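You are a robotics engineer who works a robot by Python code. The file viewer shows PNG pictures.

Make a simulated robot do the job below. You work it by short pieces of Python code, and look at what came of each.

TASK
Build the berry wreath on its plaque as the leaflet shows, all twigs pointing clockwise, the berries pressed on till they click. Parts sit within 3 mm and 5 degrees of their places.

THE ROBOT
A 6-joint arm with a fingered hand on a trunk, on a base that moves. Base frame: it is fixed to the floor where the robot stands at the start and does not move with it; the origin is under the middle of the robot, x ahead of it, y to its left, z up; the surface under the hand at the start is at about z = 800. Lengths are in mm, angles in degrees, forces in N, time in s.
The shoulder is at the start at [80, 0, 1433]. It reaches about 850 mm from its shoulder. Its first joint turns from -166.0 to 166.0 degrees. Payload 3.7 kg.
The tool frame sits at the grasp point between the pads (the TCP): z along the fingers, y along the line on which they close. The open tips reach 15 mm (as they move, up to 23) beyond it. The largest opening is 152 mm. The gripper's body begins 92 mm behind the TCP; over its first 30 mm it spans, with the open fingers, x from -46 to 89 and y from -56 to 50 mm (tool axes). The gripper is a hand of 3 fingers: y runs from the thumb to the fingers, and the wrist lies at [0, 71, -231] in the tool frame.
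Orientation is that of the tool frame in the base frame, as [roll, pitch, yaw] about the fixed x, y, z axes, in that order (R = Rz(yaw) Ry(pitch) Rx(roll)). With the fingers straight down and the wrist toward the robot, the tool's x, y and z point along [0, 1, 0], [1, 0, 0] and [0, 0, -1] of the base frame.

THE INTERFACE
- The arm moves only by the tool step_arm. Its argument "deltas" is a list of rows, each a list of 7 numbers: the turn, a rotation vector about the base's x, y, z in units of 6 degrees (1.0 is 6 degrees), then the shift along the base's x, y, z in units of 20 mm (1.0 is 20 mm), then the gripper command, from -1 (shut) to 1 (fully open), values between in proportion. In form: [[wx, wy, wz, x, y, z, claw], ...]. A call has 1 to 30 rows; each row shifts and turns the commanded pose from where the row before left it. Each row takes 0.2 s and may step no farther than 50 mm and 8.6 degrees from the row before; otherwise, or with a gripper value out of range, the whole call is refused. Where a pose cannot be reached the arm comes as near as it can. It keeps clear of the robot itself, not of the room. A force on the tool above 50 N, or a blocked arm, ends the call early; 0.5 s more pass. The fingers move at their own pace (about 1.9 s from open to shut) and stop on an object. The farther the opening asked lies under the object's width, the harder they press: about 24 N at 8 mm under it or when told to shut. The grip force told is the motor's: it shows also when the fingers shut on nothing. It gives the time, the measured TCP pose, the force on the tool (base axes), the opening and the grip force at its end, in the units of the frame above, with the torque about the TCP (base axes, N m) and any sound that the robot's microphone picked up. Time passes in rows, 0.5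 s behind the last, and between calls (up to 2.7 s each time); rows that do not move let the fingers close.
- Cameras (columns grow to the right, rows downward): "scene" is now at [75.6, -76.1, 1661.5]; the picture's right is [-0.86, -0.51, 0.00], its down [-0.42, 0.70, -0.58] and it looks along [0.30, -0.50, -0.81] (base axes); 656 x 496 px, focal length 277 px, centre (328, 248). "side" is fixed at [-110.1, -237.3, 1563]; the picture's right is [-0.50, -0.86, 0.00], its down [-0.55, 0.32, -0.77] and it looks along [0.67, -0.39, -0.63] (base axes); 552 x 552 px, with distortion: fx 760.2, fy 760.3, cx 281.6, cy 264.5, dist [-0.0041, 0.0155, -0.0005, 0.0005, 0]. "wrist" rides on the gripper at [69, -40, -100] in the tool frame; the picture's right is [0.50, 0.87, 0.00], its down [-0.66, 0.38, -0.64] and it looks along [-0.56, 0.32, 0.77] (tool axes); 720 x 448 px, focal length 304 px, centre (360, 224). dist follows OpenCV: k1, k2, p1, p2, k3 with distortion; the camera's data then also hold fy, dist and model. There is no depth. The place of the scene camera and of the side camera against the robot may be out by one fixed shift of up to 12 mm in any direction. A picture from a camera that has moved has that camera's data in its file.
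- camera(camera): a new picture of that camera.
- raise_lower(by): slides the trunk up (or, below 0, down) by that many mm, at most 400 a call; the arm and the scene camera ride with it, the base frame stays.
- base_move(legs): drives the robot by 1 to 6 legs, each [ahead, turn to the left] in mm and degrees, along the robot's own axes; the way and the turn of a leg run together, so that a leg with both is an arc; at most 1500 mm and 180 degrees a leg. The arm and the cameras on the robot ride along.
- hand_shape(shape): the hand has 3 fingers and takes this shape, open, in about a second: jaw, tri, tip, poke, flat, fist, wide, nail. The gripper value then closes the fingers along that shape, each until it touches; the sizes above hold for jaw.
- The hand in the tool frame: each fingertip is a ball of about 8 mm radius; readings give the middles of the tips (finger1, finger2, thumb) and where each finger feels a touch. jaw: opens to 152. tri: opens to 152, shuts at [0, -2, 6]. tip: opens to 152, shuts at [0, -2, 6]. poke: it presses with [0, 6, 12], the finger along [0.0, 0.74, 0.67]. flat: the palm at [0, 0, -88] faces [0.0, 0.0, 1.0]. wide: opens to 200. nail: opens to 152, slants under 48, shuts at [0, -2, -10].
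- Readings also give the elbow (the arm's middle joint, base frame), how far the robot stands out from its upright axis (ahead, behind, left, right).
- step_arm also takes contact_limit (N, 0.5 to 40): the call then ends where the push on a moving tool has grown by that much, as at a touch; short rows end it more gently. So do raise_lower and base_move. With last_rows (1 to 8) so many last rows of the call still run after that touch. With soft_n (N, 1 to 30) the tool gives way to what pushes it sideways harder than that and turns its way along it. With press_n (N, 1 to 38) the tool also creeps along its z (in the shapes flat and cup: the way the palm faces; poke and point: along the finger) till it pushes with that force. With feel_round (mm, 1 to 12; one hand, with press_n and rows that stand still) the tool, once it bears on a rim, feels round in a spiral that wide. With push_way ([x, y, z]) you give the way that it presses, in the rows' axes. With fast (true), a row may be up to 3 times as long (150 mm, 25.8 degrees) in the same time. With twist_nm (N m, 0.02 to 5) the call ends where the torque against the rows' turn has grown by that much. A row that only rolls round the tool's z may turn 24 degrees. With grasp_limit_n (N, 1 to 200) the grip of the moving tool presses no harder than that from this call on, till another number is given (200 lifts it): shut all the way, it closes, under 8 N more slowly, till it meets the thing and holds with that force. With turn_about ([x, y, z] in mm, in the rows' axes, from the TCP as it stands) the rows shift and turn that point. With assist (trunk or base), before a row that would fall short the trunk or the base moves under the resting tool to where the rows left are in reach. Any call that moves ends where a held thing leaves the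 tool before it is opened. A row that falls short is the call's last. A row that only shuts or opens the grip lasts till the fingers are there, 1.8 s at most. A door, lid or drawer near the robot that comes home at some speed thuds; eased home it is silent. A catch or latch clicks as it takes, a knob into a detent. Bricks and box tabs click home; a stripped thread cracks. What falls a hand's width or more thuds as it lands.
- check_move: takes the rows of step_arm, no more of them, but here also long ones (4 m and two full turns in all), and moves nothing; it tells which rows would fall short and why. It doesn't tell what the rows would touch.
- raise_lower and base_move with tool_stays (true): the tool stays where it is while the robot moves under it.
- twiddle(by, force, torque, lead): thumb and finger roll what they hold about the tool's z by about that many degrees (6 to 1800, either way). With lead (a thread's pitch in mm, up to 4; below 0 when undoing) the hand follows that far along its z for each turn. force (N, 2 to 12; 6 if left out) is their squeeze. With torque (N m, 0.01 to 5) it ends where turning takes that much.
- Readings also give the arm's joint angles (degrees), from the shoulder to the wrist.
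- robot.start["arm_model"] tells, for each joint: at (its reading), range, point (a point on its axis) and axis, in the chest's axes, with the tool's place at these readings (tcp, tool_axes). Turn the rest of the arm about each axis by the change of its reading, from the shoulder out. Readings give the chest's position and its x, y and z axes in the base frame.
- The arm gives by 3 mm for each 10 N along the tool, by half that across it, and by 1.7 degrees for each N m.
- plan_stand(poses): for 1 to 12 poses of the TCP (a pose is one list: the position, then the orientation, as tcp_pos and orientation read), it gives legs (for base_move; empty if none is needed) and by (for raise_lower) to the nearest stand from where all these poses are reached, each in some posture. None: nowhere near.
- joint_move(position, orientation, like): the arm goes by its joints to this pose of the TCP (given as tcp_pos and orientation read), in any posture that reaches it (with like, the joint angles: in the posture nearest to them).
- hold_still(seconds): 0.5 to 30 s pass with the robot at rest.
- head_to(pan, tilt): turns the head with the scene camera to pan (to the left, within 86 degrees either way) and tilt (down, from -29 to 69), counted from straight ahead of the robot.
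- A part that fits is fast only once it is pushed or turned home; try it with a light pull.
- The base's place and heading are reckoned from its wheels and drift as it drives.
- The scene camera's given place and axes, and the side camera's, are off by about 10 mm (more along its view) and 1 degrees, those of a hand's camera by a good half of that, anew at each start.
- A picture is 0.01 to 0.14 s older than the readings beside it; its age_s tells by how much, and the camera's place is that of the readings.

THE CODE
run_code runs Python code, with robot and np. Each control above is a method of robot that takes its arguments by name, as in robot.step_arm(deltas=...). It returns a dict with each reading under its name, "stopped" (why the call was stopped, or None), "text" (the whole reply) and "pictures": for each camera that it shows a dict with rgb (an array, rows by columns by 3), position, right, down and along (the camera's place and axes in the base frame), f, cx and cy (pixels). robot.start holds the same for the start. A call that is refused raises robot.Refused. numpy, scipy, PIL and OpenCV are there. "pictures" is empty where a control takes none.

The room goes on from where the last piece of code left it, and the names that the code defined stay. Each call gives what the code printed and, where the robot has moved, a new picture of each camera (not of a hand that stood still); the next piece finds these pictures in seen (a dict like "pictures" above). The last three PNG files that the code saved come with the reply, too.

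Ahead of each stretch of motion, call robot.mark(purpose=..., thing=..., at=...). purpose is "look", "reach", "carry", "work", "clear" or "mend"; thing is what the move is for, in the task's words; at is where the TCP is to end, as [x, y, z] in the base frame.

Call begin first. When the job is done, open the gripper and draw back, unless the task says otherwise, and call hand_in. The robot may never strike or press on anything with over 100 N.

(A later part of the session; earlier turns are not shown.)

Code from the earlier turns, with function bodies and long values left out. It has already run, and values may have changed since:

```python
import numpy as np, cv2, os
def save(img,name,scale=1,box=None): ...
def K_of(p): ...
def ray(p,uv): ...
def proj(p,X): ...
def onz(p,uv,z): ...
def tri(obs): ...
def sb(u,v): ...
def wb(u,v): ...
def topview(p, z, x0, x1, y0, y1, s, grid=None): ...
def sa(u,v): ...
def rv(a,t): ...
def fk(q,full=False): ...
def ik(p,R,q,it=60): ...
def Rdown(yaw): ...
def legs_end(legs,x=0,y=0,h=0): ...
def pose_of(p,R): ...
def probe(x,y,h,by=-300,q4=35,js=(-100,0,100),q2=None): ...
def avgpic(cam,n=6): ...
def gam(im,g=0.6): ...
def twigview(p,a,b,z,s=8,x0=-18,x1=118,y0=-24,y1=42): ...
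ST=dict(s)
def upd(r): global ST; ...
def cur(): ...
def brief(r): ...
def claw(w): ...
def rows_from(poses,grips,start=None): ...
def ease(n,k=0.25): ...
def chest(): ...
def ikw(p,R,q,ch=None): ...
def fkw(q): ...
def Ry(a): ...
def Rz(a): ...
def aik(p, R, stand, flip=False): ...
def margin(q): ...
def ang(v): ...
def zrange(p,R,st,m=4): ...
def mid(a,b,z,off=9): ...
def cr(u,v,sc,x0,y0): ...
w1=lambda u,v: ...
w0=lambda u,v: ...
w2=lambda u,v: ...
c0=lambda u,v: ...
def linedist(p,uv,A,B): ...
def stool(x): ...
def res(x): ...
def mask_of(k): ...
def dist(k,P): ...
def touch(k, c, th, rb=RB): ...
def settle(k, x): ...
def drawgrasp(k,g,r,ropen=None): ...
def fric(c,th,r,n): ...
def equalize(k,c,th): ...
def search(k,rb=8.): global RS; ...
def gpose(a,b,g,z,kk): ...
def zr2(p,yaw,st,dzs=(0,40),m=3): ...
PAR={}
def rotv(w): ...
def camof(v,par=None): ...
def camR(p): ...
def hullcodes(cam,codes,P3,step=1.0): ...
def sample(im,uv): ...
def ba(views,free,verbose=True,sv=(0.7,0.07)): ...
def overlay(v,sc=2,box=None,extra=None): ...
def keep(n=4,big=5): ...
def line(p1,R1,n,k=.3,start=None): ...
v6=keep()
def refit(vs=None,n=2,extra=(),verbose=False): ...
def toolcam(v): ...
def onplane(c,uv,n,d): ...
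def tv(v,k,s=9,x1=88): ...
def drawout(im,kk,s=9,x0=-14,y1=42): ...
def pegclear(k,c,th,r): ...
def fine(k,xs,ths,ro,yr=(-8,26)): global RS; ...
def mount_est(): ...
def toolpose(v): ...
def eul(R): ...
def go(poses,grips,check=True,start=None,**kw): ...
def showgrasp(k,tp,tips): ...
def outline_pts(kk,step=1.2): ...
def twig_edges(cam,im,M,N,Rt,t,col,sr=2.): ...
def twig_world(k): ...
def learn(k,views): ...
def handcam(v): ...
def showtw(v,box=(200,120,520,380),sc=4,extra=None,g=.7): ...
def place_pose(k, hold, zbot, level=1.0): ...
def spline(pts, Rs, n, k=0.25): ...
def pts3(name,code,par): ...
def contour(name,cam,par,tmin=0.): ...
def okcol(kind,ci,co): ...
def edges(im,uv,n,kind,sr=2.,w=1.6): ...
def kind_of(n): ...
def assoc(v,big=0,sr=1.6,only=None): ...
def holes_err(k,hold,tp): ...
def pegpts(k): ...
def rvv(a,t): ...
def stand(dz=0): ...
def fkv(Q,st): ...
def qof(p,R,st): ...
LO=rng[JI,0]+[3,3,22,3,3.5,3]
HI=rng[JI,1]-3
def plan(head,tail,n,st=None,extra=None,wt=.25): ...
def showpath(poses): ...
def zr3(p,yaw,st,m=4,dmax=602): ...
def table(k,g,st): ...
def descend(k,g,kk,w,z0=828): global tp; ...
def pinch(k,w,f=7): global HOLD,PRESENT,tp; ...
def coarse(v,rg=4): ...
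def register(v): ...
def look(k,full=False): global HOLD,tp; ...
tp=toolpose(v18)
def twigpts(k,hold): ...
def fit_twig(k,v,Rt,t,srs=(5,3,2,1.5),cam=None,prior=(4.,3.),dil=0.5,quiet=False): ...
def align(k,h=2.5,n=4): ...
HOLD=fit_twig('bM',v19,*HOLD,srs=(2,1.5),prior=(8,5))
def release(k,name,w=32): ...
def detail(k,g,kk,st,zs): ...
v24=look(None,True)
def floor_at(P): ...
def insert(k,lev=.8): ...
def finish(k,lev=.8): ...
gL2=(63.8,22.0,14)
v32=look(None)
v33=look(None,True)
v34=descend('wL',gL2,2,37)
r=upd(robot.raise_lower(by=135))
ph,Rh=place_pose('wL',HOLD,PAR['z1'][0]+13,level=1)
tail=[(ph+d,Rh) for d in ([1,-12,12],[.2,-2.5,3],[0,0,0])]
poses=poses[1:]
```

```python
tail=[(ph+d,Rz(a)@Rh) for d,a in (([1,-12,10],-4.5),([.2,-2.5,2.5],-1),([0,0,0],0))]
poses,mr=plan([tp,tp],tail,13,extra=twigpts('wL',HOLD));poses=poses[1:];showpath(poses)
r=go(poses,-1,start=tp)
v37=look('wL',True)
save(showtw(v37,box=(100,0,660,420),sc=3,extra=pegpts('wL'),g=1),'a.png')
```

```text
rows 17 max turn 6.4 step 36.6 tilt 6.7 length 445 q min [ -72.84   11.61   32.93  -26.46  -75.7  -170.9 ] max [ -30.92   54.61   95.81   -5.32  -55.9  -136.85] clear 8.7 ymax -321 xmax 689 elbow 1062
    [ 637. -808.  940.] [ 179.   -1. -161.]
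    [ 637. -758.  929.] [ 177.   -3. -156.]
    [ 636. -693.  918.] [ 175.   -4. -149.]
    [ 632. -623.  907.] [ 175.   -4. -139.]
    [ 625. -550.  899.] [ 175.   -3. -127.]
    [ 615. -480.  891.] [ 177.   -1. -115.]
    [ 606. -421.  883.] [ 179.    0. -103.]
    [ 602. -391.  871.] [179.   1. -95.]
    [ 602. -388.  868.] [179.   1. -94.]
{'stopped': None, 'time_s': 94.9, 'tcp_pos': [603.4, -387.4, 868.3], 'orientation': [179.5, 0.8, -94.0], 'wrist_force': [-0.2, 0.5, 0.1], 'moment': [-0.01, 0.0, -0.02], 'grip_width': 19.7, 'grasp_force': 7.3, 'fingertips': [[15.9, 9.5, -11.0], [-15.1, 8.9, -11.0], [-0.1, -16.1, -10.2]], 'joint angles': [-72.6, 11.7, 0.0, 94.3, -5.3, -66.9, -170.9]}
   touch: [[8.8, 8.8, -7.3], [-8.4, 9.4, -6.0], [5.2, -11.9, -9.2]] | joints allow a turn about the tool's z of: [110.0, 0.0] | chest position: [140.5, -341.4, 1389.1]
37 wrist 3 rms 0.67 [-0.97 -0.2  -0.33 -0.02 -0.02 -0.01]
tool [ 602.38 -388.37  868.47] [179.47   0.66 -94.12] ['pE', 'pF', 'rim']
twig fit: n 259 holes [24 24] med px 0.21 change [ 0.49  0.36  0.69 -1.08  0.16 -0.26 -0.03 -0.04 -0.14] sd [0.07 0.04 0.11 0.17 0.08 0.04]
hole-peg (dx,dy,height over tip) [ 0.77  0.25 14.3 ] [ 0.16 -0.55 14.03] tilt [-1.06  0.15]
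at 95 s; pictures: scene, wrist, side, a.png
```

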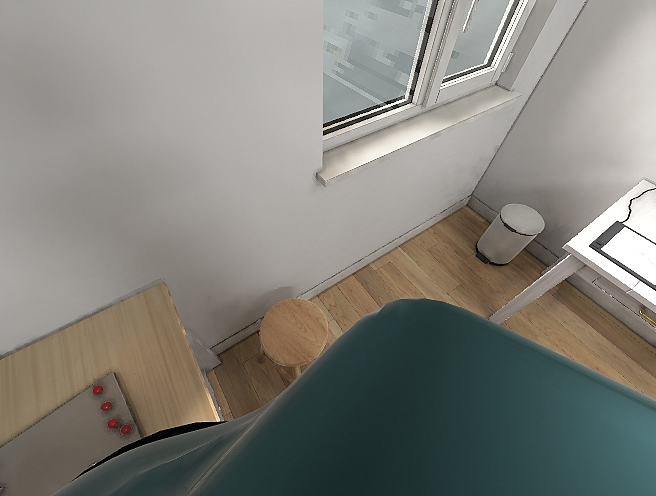

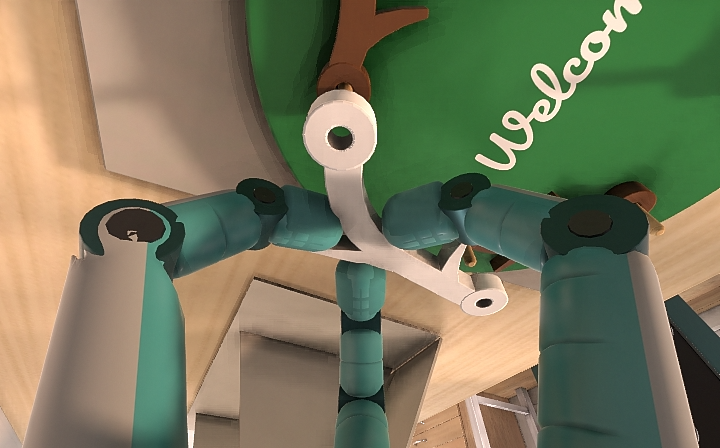

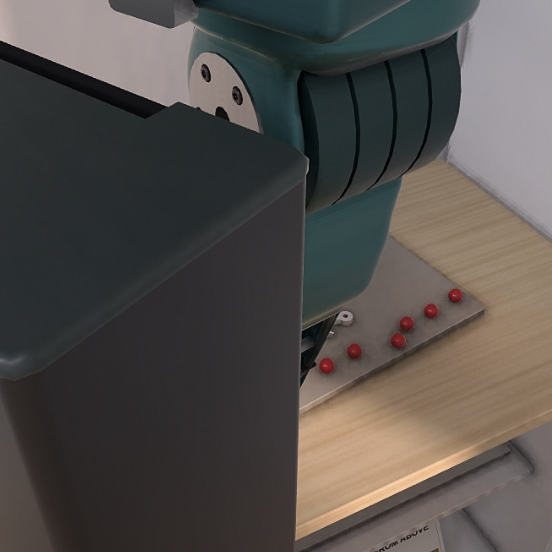

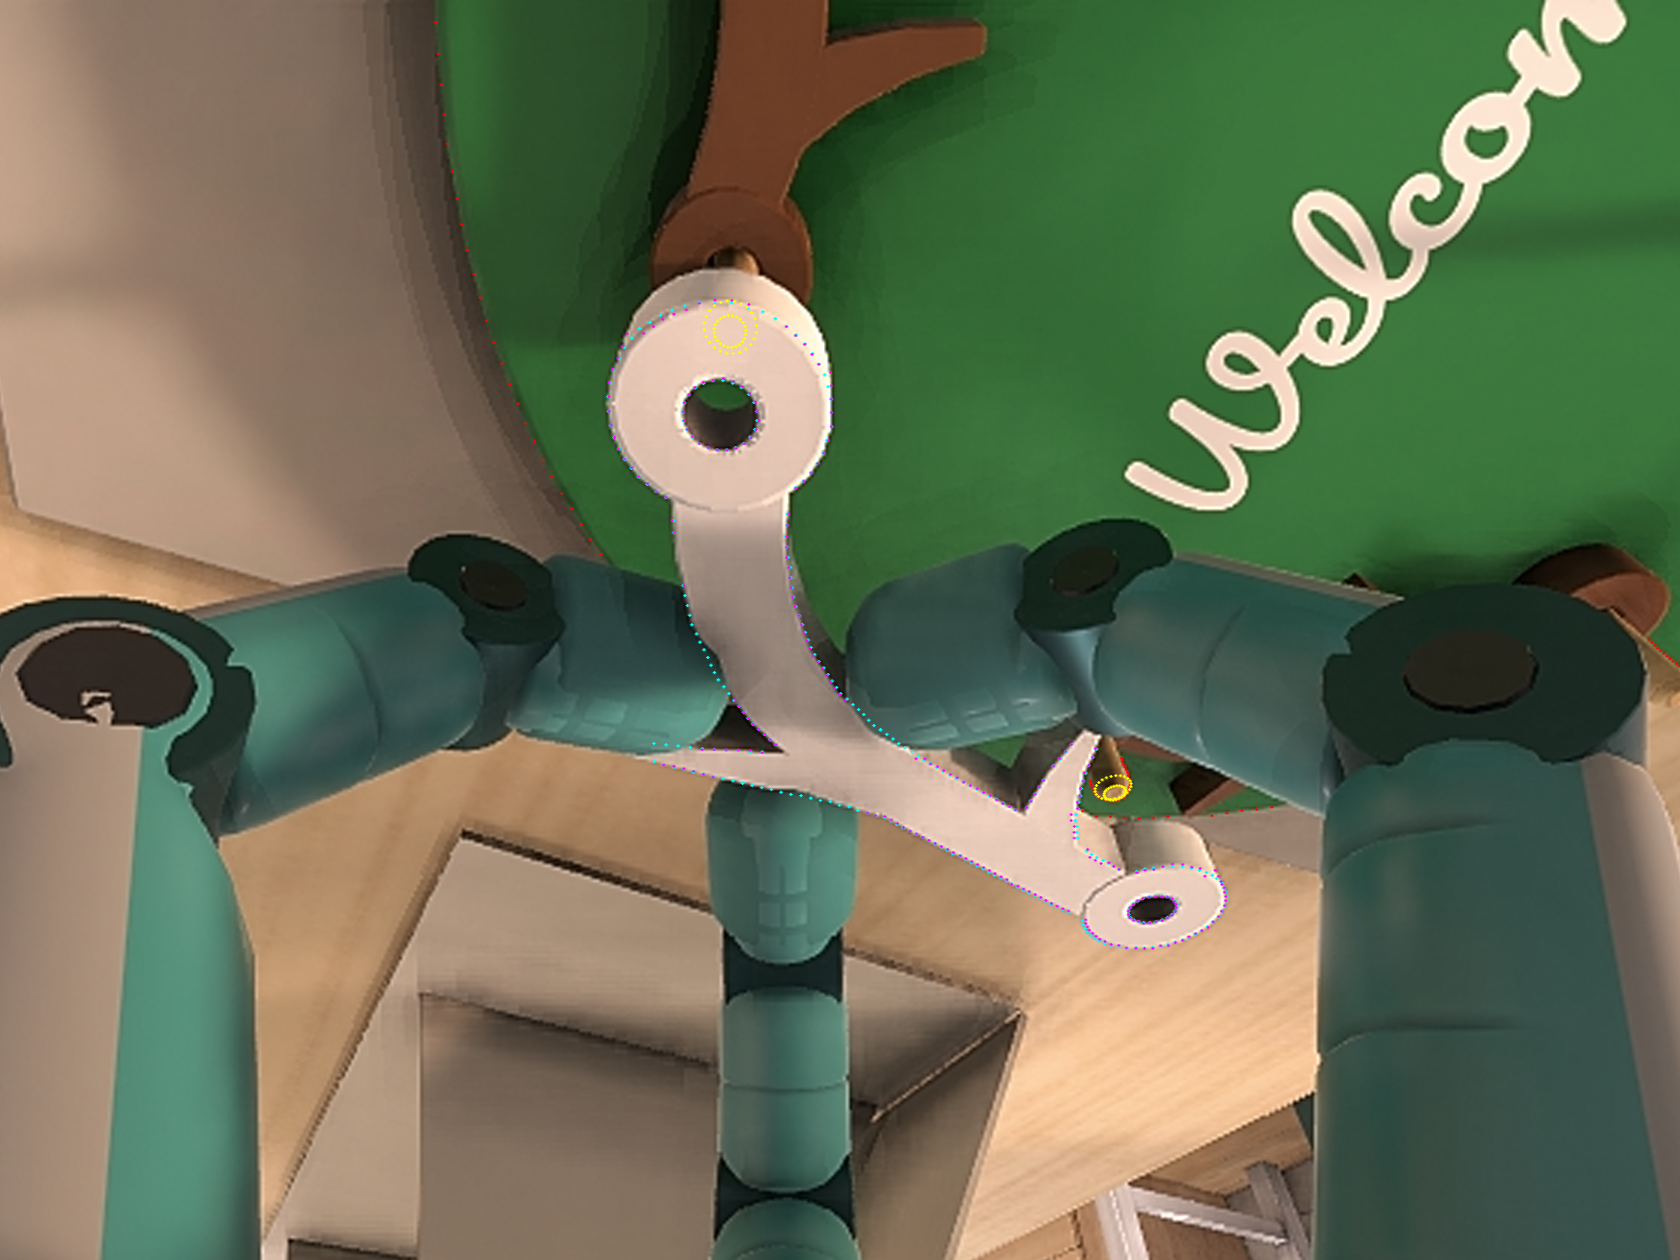

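```python
v38=insert('wL',lev=.3)
save(showtw(v38,box=(200,60,560,380),sc=4,extra=pegpts('wL'),g=1),'a.png')
```

```text
{'stopped': None, 'time_s': 97.4, 'tcp_pos': [601.1, -387.6, 837.3], 'orientation': [179.8, 1.1, -93.5], 'wrist_force': [-0.4, 0.0, 0.1], 'moment': [0.0, -0.03, 0.0], 'grip_width': 20.2, 'grasp_force': 7.4, 'fingertips': [[15.9, 9.5, -11.0], [-14.7, 7.8, -10.7], [0.4, -17.1, -11.1]], 'joint angles': [-72.3, 10.7, 0.0, 88.6, -4.7, -59.9, -171.0]}
   touch: [[8.9, 7.5, -7.6], [-7.9, 9.0, -7.4], [4.9, -12.6, -8.7]] | joints allow a turn about the tool's z of: [140.0, 0.0] | chest position: [140.5, -341.4, 1389.1]
38 wrist 2 rms 1.06 [-0.1   0.05  0.8  -0.05  0.06 -0.03]
tool [ 600.94 -388.37  837.13] [179.81   1.14 -93.69] ['pE', 'rim']
twig fit: n 243 holes [17 16] med px 0.16 change [ 0.47 -0.03  0.08  1.04 -0.46  0.01 -0.01  0.04  0.03] sd [0.06 0.03 0.09 0.13 0.08 0.04]
hole-peg (dx,dy,height over tip) [ -0.2   -0.38 -17.87] [ -0.47  -0.5  -17.1 ] tilt [ 0.56 -0.44]
at 97 s; pictures: scene, wrist, side, a.png
```

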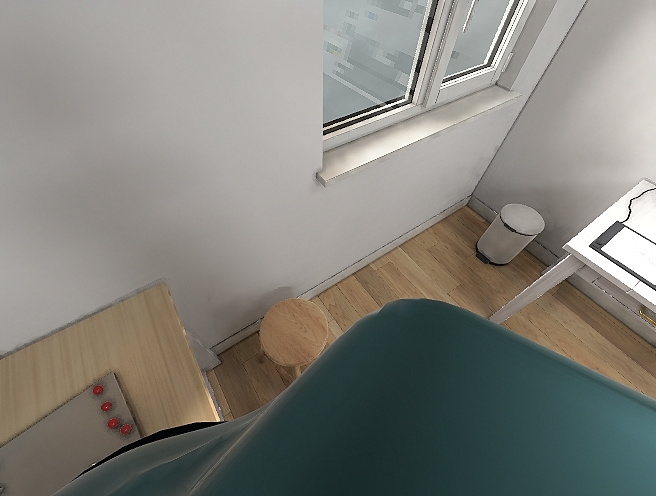

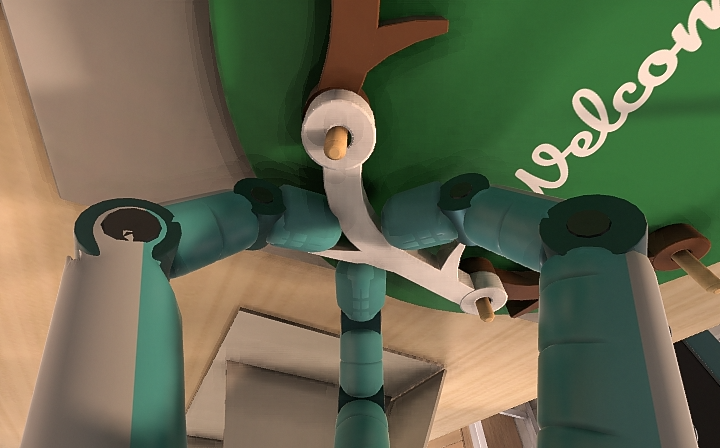

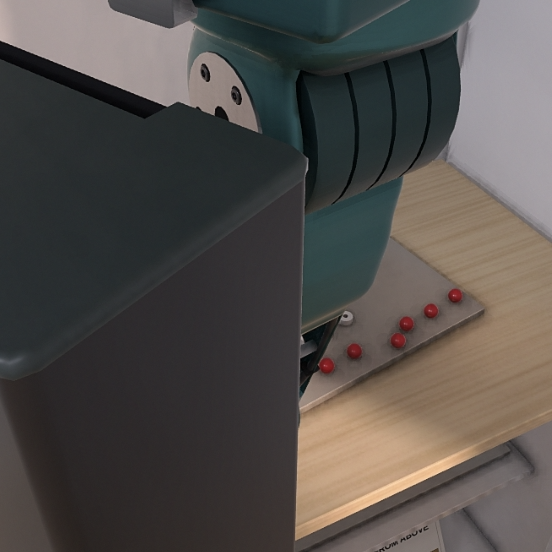

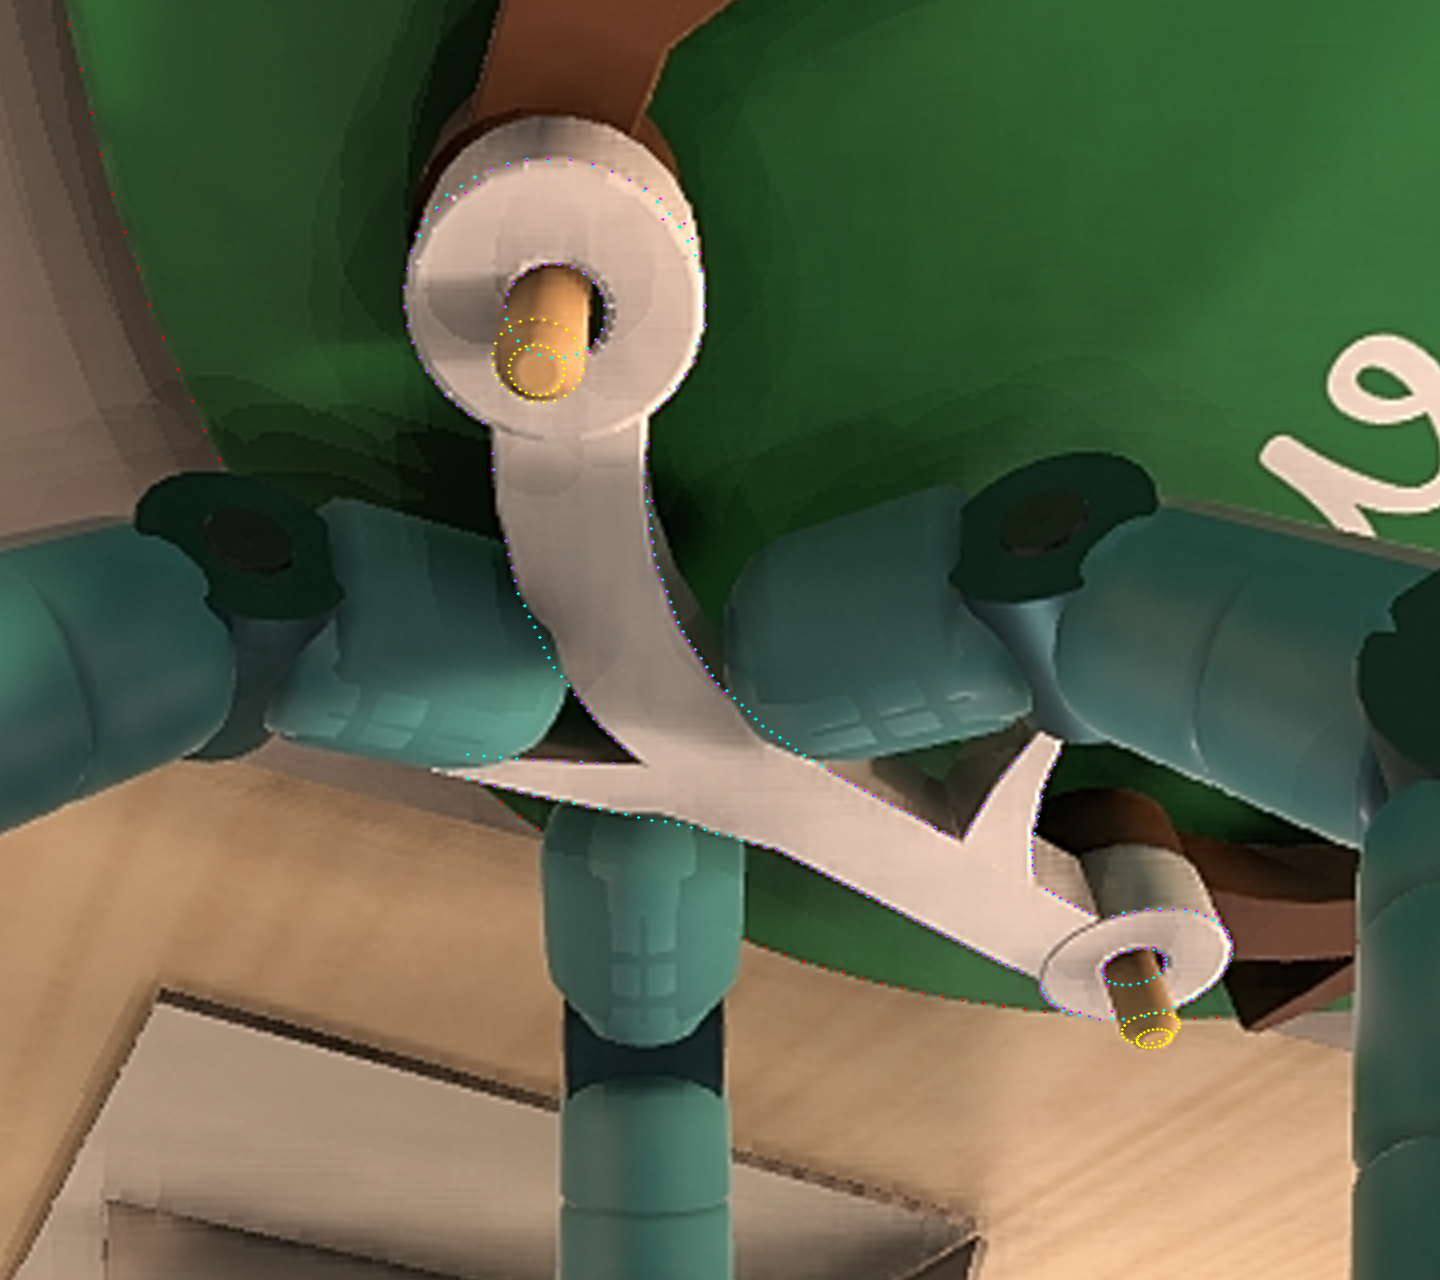

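```python
v39=release('wL','long white twig',34)
gM2=(53.6,15.8,24)
def lean(p,yw,tau,st):
    sh=np.array(st[:2])+80*np.array([np.cos(np.radians(st[2])),np.sin(np.radians(st[2]))]);u=(p[:2]-sh)/np.linalg.norm(p[:2]-sh)
    return rotv(np.radians(tau)*np.array([u[1],-u[0],0]))@Rdown(yw)
pg,yw=gpose(PAR['wM_a'],PAR['wM_b'],gM2,811,2);st=stand()
for tau in (0,2,2.6,3.2):
    for zt_ in (1070,1100): print(tau,zt_,aik(pg,lean(pg,yw,tau,st),(*st[:3],zt_)))
Pm=np.array([680,-755,925.]);Rg=lean(pg,yw,2.6,st)
for zt_ in (1389,1250,1150,1090): print(zt_,aik(Pm,Rg,(*st[:3],zt_)))
```

```text
{'stopped': None, 'time_s': 99.0, 'tcp_pos': [601.3, -387.2, 838.1], 'orientation': [179.9, 1.2, -93.5], 'wrist_force': [1.1, 0.5, 0.5], 'moment': [-0.04, 0.02, -0.02], 'grip_width': 31.9, 'grasp_force': 0.0, 'fingertips': [[21.4, 12.5, -9.9], [-21.3, 12.3, -10.6], [-0.5, -24.8, -9.5]], 'joint angles': [-72.3, 10.7, 0.0, 88.8, -4.7, -60.0, -170.9]}
   joints allow a turn about the tool's z of: [140.0, 0.0] | chest position: [140.4, -341.4, 1389.1]
39 wrist 1 rms 0.31 [ 0.02  0.05  1.1   0.01  0.02 -0.  ]
tool [ 601.   -388.2   837.76] [179.82   1.16 -93.55] ['rim']
twig fit: n 284 holes [17 17] med px 0.17 change [-0.11 -0.45  0.51 -0.13 -0.09  0.09 -0.12  0.11 -0.05] sd [0.06 0.04 0.11 0.13 0.09 0.04]
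0 1070 (None, np.float64(608.9364276985742), None)
0 1100 (None, np.float64(611.0741461962186), None)
2 1070 (array([ -34.84,   74.07,    0.  ,   29.88,  -19.64,  -66.81, -149.41]), np.float64(601.0619165460298), array([ 452.62, -601.1 , 1010.13]))
2 1100 (array([ -34.84,   72.71,    0.  ,   26.45,  -20.42,  -62.31, -147.59]), np.float64(603.3450818184849), array([ 451.36, -600.26, 1032.14]))
2.6 1070 (array([ -34.85,   72.73,    0.  ,   32.78,  -19.54,  -67.71, -149.76]), np.float64(598.7215028597066), array([ 451.41, -600.22, 1002.25]))
2.6 1100 (array([ -34.85,   71.12,    0.  ,   29.89,  -20.24,  -63.49, -148.08]), np.float64(601.0516673526574), array([ 449.71, -599.1 , 1022.84]))
3.2 1070 (array([ -34.86,   71.56,    0.  ,   35.28,  -19.48,  -68.4 , -150.02]), np.float64(596.3918888221962), array([ 450.23, -599.36,  995.38]))
3.2 1100 (array([ -34.86,   69.8 ,    0.  ,   32.72,  -20.12,  -64.34, -148.42]), np.float64(598.7706233731111), array([ 448.18, -598.02, 1015.14]))
1389 (array([ -38.1 ,   48.68,    0.  ,   40.77,  -25.07,  -54.04, -139.38]), np.float64(590.3236405681432), array([ 412.21, -555.49, 1190.03]))
1250 (array([ -38.1 ,   52.06,    0.  ,   64.26,  -20.46,  -78.9 , -150.63]), np.float64(549.5723200675911), array([ 421.96, -561.13, 1067.86]))
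1150 (array([ -38.1 ,   60.95,    0.  ,   68.04,  -20.06,  -90.81, -155.03]), np.float64(540.842711745656), array([ 443.32, -573.5 , 1015.02]))
1090 (array([ -38.1 ,   67.92,    0.  ,   66.52,  -20.17,  -95.92, -156.9 ]), np.float64(544.4258454250188), array([ 455.48, -580.54,  994.27]))
at 99 s; pictures: scene, wrist, side
```

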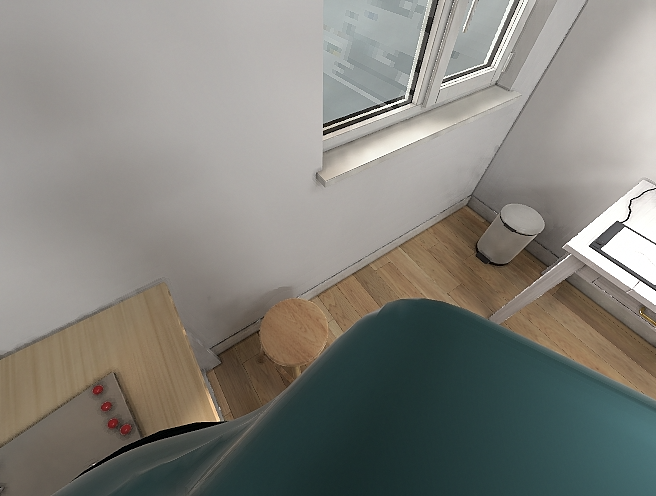

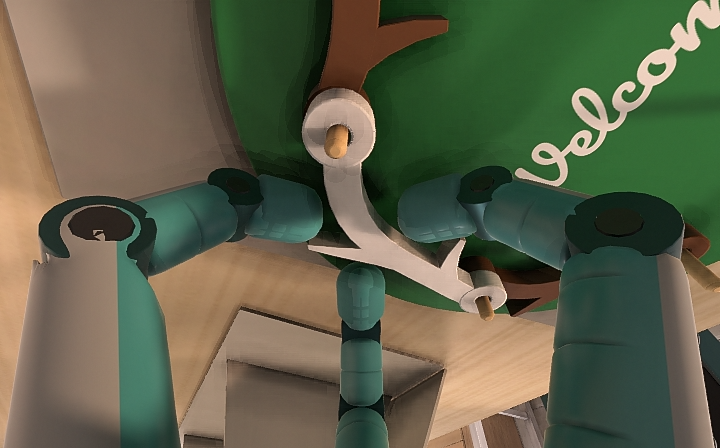

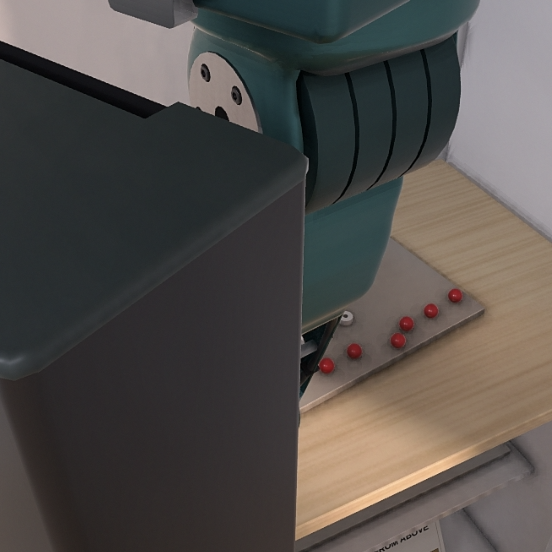

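```python
Rg=lean(pg,yw,2.0,st);p0,R0_=tp;Pm=np.array([682,-758,925.])
head=[(p0+[0,0,z],Rz(a)@R0_) for z,a in ((0,0),(7,-.3),(20,-1),(35,-2.5))];tail=[(Pm+d,Rg) for d in ([-3,13,-1.5],[-.6,3,-.3],[0,0,0])]
poses,mr=plan(head,tail,10);showpath(poses)
robot.mark(purpose='reach',thing='middle white twig',at=[float(pg[0]),float(pg[1]),810])
r=go(poses,[claw(34)]*5+[claw(36)]*(len(poses)-5),start=tp)
v40=look(None)
r=upd(robot.raise_lower(by=-309,tool_stays=True));brief(r)
v41=look(None)
```

```text
rows 16 max turn 6.9 step 40.5 tilt 3.5 length 419 q min [ -72.94   10.69   36.46  -25.35  -73.56 -170.82] max [ -37.91   50.81   95.66   -4.77  -52.55 -138.78] clear 7.7 ymax -321 xmax 720 elbow 1060
    [ 601. -388.  845.] [180.   1. -94.]
    [ 601. -388.  873.] [180.   1. -96.]
    [ 613. -432.  888.] [ 178.    0. -106.]
    [ 631. -503.  897.] [ 177.   -1. -119.]
    [ 649. -581.  904.] [ 177.   -2. -132.]
    [ 664. -658.  912.] [ 179.   -2. -143.]
    [ 675. -723.  920.] [-179.    0. -150.]
    [ 681. -755.  925.] [-178.    1. -152.]
    [ 682. -758.  925.] [-178.    1. -152.]
{'stopped': None, 'time_s': 102.7, 'tcp_pos': [682.8, -757.4, 924.7], 'orientation': [-178.6, 1.0, -151.5], 'wrist_force': [0.0, -0.4, 0.0], 'moment': [0.01, 0.0, -0.01], 'grip_width': 35.6, 'grasp_force': 0.0, 'fingertips': [[22.7, 13.5, -10.1], [-21.3, 13.0, -9.9], [-0.1, -26.0, -10.2]], 'joint angles': [-37.6, 51.3, 0.0, 35.7, -24.6, -52.2, -139.6]}
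   joints allow a turn about the tool's z of: [10.0, -20.0] | chest position: [140.4, -341.5, 1389.1]
40 wrist 5 rms 0.35 [-0.64 -0.47  0.46 -0.05  0.03 -0.06]
tool [ 682.1  -757.88  925.19] [-178.57    0.97 -151.43] ['wS_a', 'wS_b', 'wM_a', 'rim', 'hang']
{'stopped': None, 'time_s': 107.7, 'tcp_pos': [682.4, -757.8, 927.2], 'orientation': [-178.6, 1.0, -151.5], 'wrist_force': [1.3, -0.2, 1.4], 'moment': [-0.01, 0.01, -0.02], 'grip_width': 35.6, 'grasp_force': 0.0, 'fingertips': [[22.7, 13.5, -10.1], [-21.3, 13.0, -9.9], [-0.1, -26.0, -10.2]], 'joint angles': [-37.7, 70.5, 0.0, 62.9, -19.3, -95.5, -157.2]}
   chest position: [141.7, -340.9, 1081.3]
41 wrist 6 rms 0.44 [ 0.32 -0.69  0.08  0.02 -0.08 -0.06]
tool [ 682.87 -758.09  926.18] [-178.51    0.96 -151.43] ['pB', 'wS_a', 'wS_b', 'wM_a', 'rim', 'hang']
at 108 s; pictures: scene, wrist, side
```

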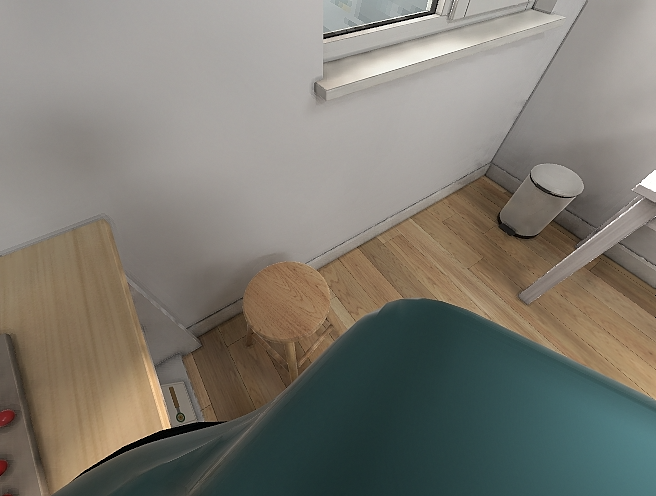

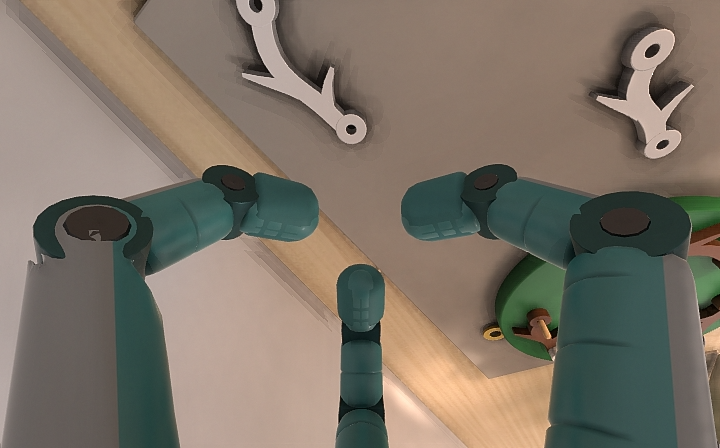

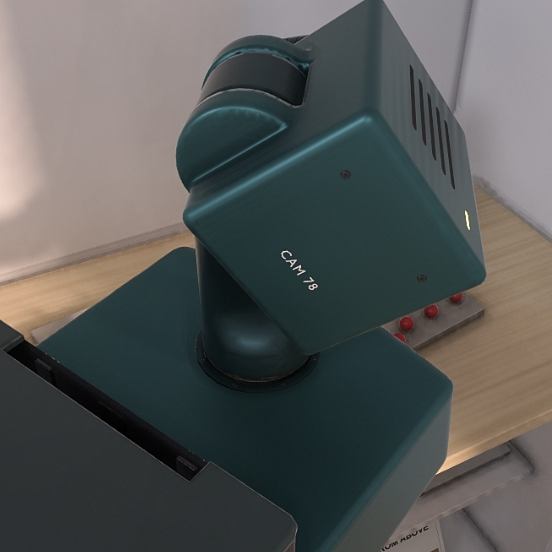

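```python
pg,yw=gpose(PAR['wM_a'],PAR['wM_b'],gM2,833,2);Rg=lean(pg,yw,2.0,stand());print(aik(pg-[0,0,23],Rg,stand()))
ctr=(Rg@np.array([0,0,-10.]))[:2]   # keep the tips' centre over the grasp point despite the lean
pg[:2]-=ctr
poses=spline([tp[0],np.r_[pg[:2]*.8+tp[0][:2]*.2,870],pg],[tp[1],Rg,Rg],8,.3)
r=go(poses,claw(36),start=tp)
v42=look(None,True);showgrasp('wM',tp,ST['fingertips'])
save(overlay(v42,2),'a.png')
```

```text
(array([ -34.73,   72.87,    0.  ,   29.95,  -19.75,  -65.7 , -149.1 ]), np.float64(601.010748471234), array([ 452.46, -600.39, 1014.34]))
{'stopped': None, 'time_s': 109.6, 'tcp_pos': [711.6, -811.8, 831.7], 'orientation': [-178.1, 0.6, -152.0], 'wrist_force': [0.8, -0.4, 0.3], 'moment': [0.02, 0.03, 0.04], 'grip_width': 35.6, 'grasp_force': 0.0, 'fingertips': [[22.7, 13.5, -10.1], [-21.3, 13.0, -9.9], [-0.1, -26.0, -10.2]], 'joint angles': [-34.8, 75.2, 0.0, 29.3, -19.8, -67.4, -149.8]}
   joints allow a turn about the tool's z of: [10.0, -10.0] | chest position: [141.6, -340.9, 1081.4]
42 wrist 2 rms 0.24 [-0.02  0.58  0.68  0.02 -0.    0.03]
tool [ 711.68 -813.28  831.95] [-178.2     0.56 -152.02] ['wM_a', 'wM_b']
tips in twig frame [[50.7, -10.7], [33.3, 29.8], [77.5, 26.2]] clear [4.96 5.05 4.99]
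at 110 s; pictures: scene, wrist, side, a.png
```

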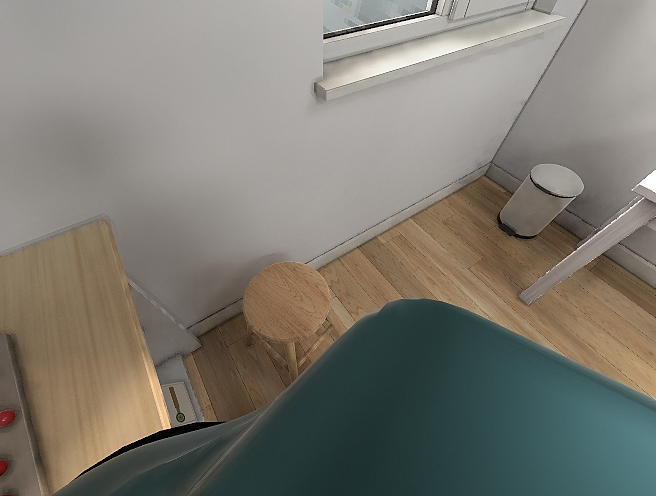

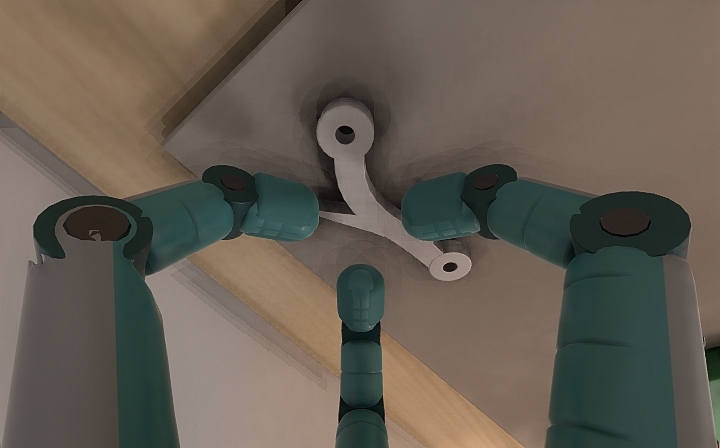

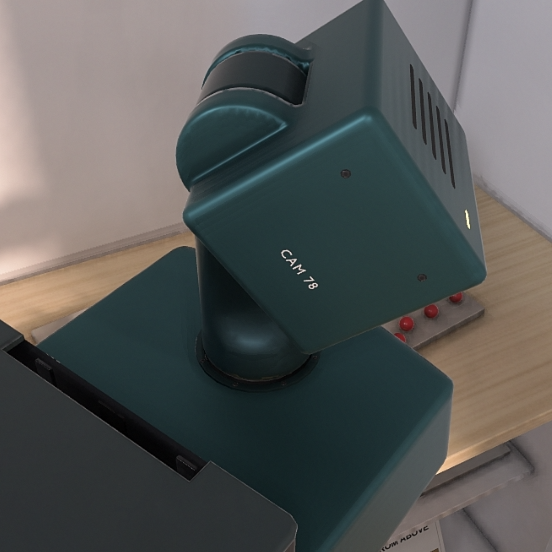

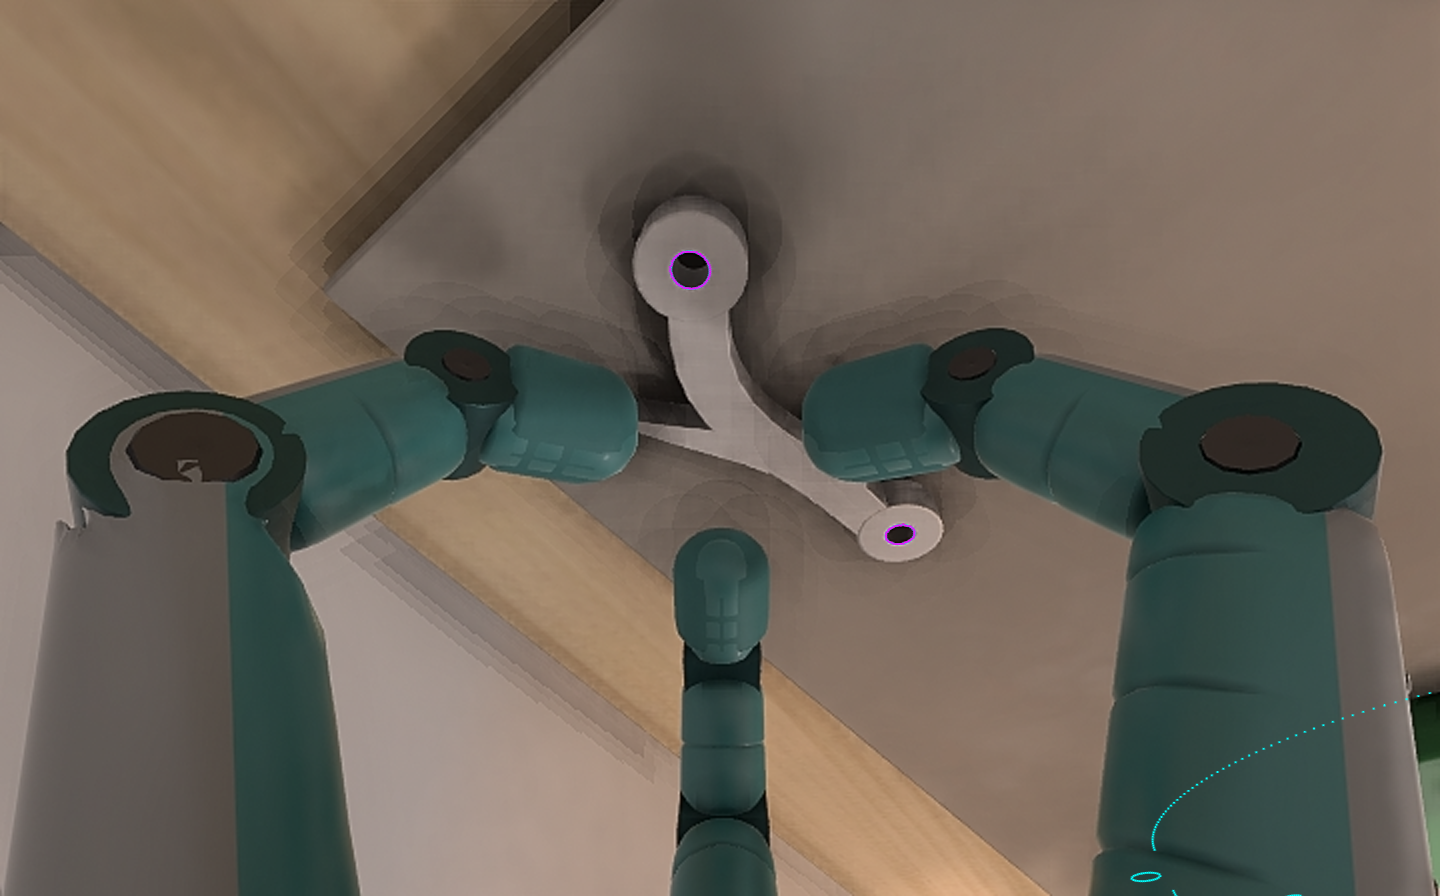

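```python
pg,yw=gpose(PAR['wM_a'],PAR['wM_b'],gM2,828,2);Rg=lean(pg,yw,1.7,stand());pg[:2]-=(Rg@np.array([0,0,-10.]))[:2]
r=go([(np.r_[pg[:2],z],Rg) for z in (828,823,818.5,815,812.7,811.4)],claw(36),start=tp,contact_limit=3)
v43=look(None);showgrasp('wM',tp,ST['fingertips'])
print(learn('wM',[v33,v41,v42,v43]))
fit_twig('wM',v43,*twig_world('wM'),cam=camof(v43))
if not ST['stopped'] or tp[0][2]<813.5:
    v44=pinch('wM',36)
    save(showtw(v44,box=(220,80,540,350),sc=4,g=.8),'a.png')
    ph,Rh=place_pose('wM',HOLD,PAR['z1'][0]+13,level=1);print(ph,eul(Rh),aik(ph,Rh,(*stand()[:3],1400)))
```

```text
{'stopped': None, 'time_s': 111.3, 'tcp_pos': [711.7, -812.4, 811.1], 'orientation': [-178.2, 1.2, -152.0], 'wrist_force': [-0.1, -0.1, -0.3], 'moment': [0.0, 0.0, -0.01], 'grip_width': 35.6, 'grasp_force': 0.1, 'fingertips': [[22.7, 13.5, -10.1], [-21.3, 13.0, -9.9], [-0.1, -26.0, -10.2]], 'joint angles': [-34.7, 73.8, 0.0, 28.2, -19.7, -64.9, -148.8]}
   joints allow a turn about the tool's z of: [0.0, -20.0] | chest position: [141.6, -340.8, 1081.4]
43 wrist 2 rms 0.25 [ 0.48 -0.45 -0.38  0.04  0.   -0.11]
tool [ 711.74 -812.54  811.07] [-178.3     1.15 -152.  ] ['wM_a', 'wM_b']
tips in twig frame [[50.1, -10.6], [32.6, 29.8], [76.9, 26.2]] clear [4.31 5.37 4.38]
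0.9498207885304659
twig fit: n 258 holes [24 24] med px 0.07 change [-0.04  0.02 -0.05 -0.02  0.02  0.05 -0.04 -0.03 -0.02] sd [0.06 0.04 0.09 0.11 0.08 0.04]
{'stopped': None, 'time_s': 113.3, 'tcp_pos': [710.9, -812.6, 808.8], 'orientation': [-178.2, 1.2, -152.0], 'wrist_force': [-0.5, -0.2, 1.9], 'moment': [0.04, 0.05, 0.01], 'grip_width': 18.1, 'grasp_force': 7.5, 'fingertips': [[16.0, 9.3, -9.6], [-14.5, 7.3, -9.6], [0.2, -15.7, -9.8]], 'joint angles': [-34.6, 73.6, 0.0, 28.3, -19.6, -64.8, -148.8]}
   mean force: [-0.97, 0.28, 2.42] | touch: [[11.0, 8.8, -5.5], [-7.1, 8.8, -5.6], [0.4, -11.9, -8.2]] | joints allow a turn about the tool's z of: [0.0, -20.0] | chest position: [141.3, -340.7, 1081.3]
44 wrist 0 rms 0.00 [0. 0. 0. 0. 0. 0.]
tool [ 711.53 -812.8   810.26] [-178.29    1.02 -151.89] []
twig fit: n 210 holes [24 24] med px 0.11 change [ 0.63 -2.71  0.31 -0.13 -0.32  1.62 -0.04 -0.1  -0.  ] sd [0.07 0.05 0.11 0.19 0.1  0.04]
[ 601.88 -541.85  868.22] [-178.53    1.27  152.61] (array([ -61.16,   30.24,    0.  ,   61.74,  -40.22, -103.94,  -74.96]), np.float64(555.0433226716702), array([ 371.87, -439.43, 1122.84]))
at 113 s; pictures: scene, wrist, side, a.png
```

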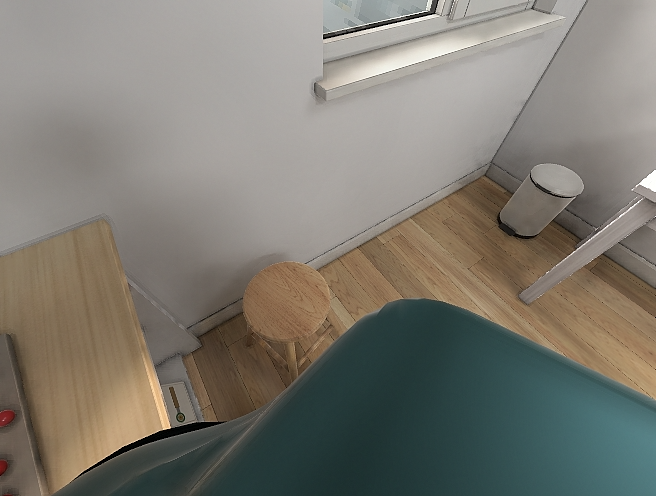

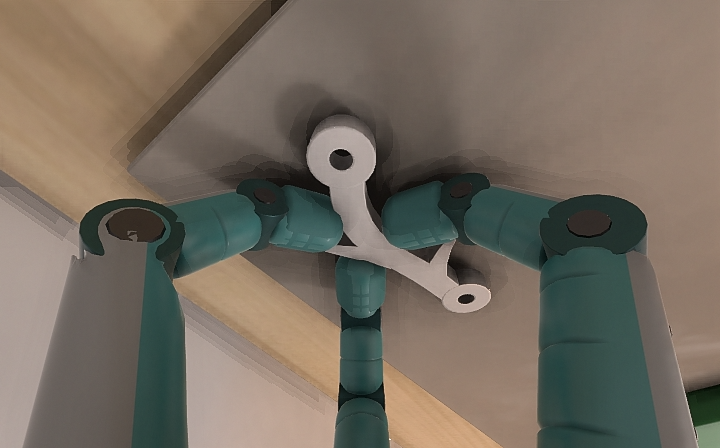

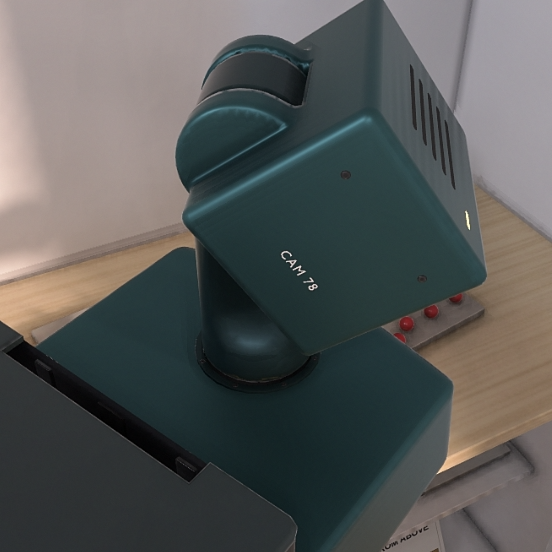

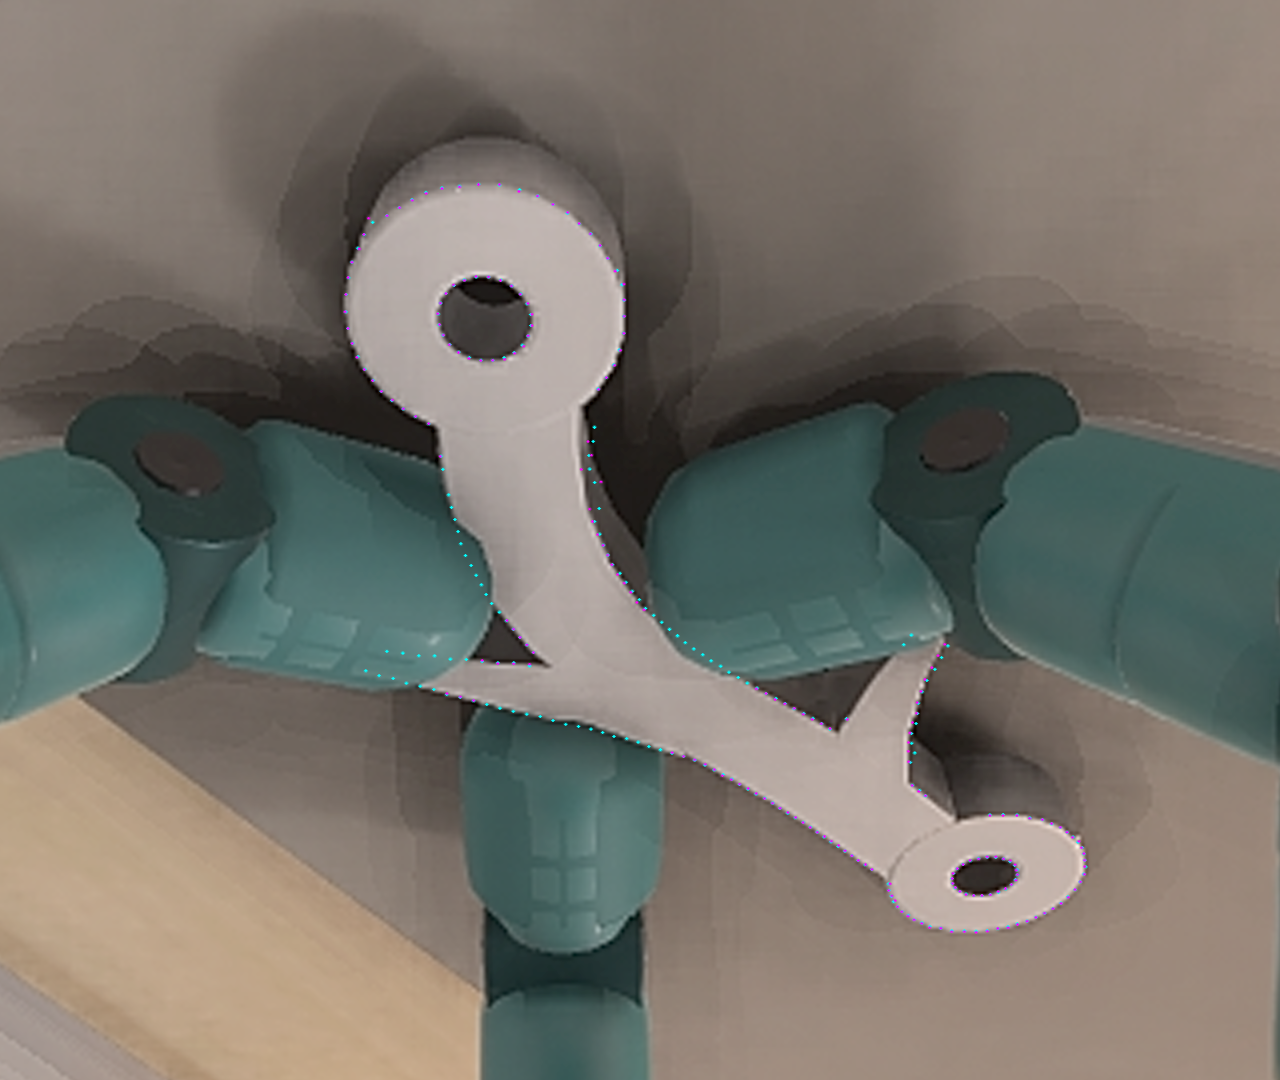

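```python
p0,R0_=tp;Pm=np.array([680,-750,922.]);Rm_=Rz(-6)@R0_
for zt_ in (1081,1200,1300,1400): print(zt_,aik(Pm,Rm_,(*stand()[:3],zt_)))
poses=[(p0+[0,0,z],R0_) for z in (5,14)]+spline([p0+[0,0,14],p0+[-4,7,45],Pm],[R0_,R0_,Rm_],8,.25)
robot.mark(purpose='carry',thing='middle white twig',at=[float(ph[0]),float(ph[1]),838])
r=go(poses,-1,start=tp)
assert not r['stopped'] and r['grip_width']>12
r=upd(robot.raise_lower(by=319,tool_stays=True));brief(r)
v45=look('wM')
```

```text
1081 (array([ -39.07,   69.43,    0.  ,   64.51,  -24.24,  -97.95, -152.09]), np.float64(549.0134008844198), array([ 461.23, -576.18,  994.  ]))
1200 (array([ -39.07,   56.57,    0.  ,   65.45,  -24.03,  -87.06, -147.22]), np.float64(546.8885835869202), array([ 437.02, -562.7 , 1041.31]))
1300 (array([ -39.07,   50.02,    0.  ,   56.91,  -25.12,  -73.33, -140.87]), np.float64(564.8276934462264), array([ 419.45, -552.92, 1107.64]))
1400 (array([ -39.07,   51.34,    0.  ,   32.29,  -30.77,  -52.65, -128.67]), np.float64(599.143992467471), array([ 423.25, -555.04, 1214.22]))
{'stopped': None, 'time_s': 115.6, 'tcp_pos': [680.9, -749.5, 921.9], 'orientation': [-178.4, 1.1, -158.0], 'wrist_force': [0.3, -0.6, 0.6], 'moment': [0.01, 0.01, 0.04], 'grip_width': 17.9, 'grasp_force': 7.3, 'fingertips': [[16.0, 9.3, -9.6], [-14.5, 7.3, -9.6], [-0.4, -16.1, -11.1]], 'joint angles': [-39.1, 69.4, 0.0, 64.2, -24.2, -97.8, -151.8]}
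   touch: [[9.6, 8.8, -5.6], [-6.2, 9.3, -5.4], [1.2, -11.7, -7.4]] | joints allow a turn about the tool's z of: [50.0, -20.0] | chest position: [141.6, -340.8, 1081.4]
{'stopped': None, 'time_s': 121.1, 'tcp_pos': [680.8, -749.3, 921.4], 'orientation': [-178.6, 1.1, -158.0], 'wrist_force': [-0.4, -0.5, 0.0], 'moment': [-0.01, -0.03, 0.0], 'grip_width': 17.5, 'grasp_force': 6.9, 'fingertips': [[16.0, 9.3, -9.6], [-14.5, 7.3, -9.6], [-0.1, -17.4, -10.5]], 'joint angles': [-39.1, 52.2, 0.0, 30.5, -30.9, -52.1, -128.1]}
   touch: [[8.9, 8.6, -4.9], [-7.1, 8.6, -4.5], [1.3, -11.8, -8.3]] | chest position: [141.3, -340.7, 1398.4]
45 wrist 4 rms 0.31 [-0.88 -0.1   0.19  0.   -0.01  0.06]
tool [ 680.63 -749.47  920.79] [-178.63    1.03 -158.04] ['pC', 'wS_a', 'rim', 'hang']
twig fit: n 209 holes [24 24] med px 0.20 change [ 0.28  0.14  0.22  0.24  0.2  -0.28 -0.09 -0.04 -0.24] sd [0.08 0.06 0.13 0.22 0.12 0.05]
hole-peg (dx,dy,height over tip) [  32.5  -202.61   65.98] [  96.32 -232.78   65.7 ] tilt [-0.02  0.19]
at 121 s; pictures: scene, wrist, side
```

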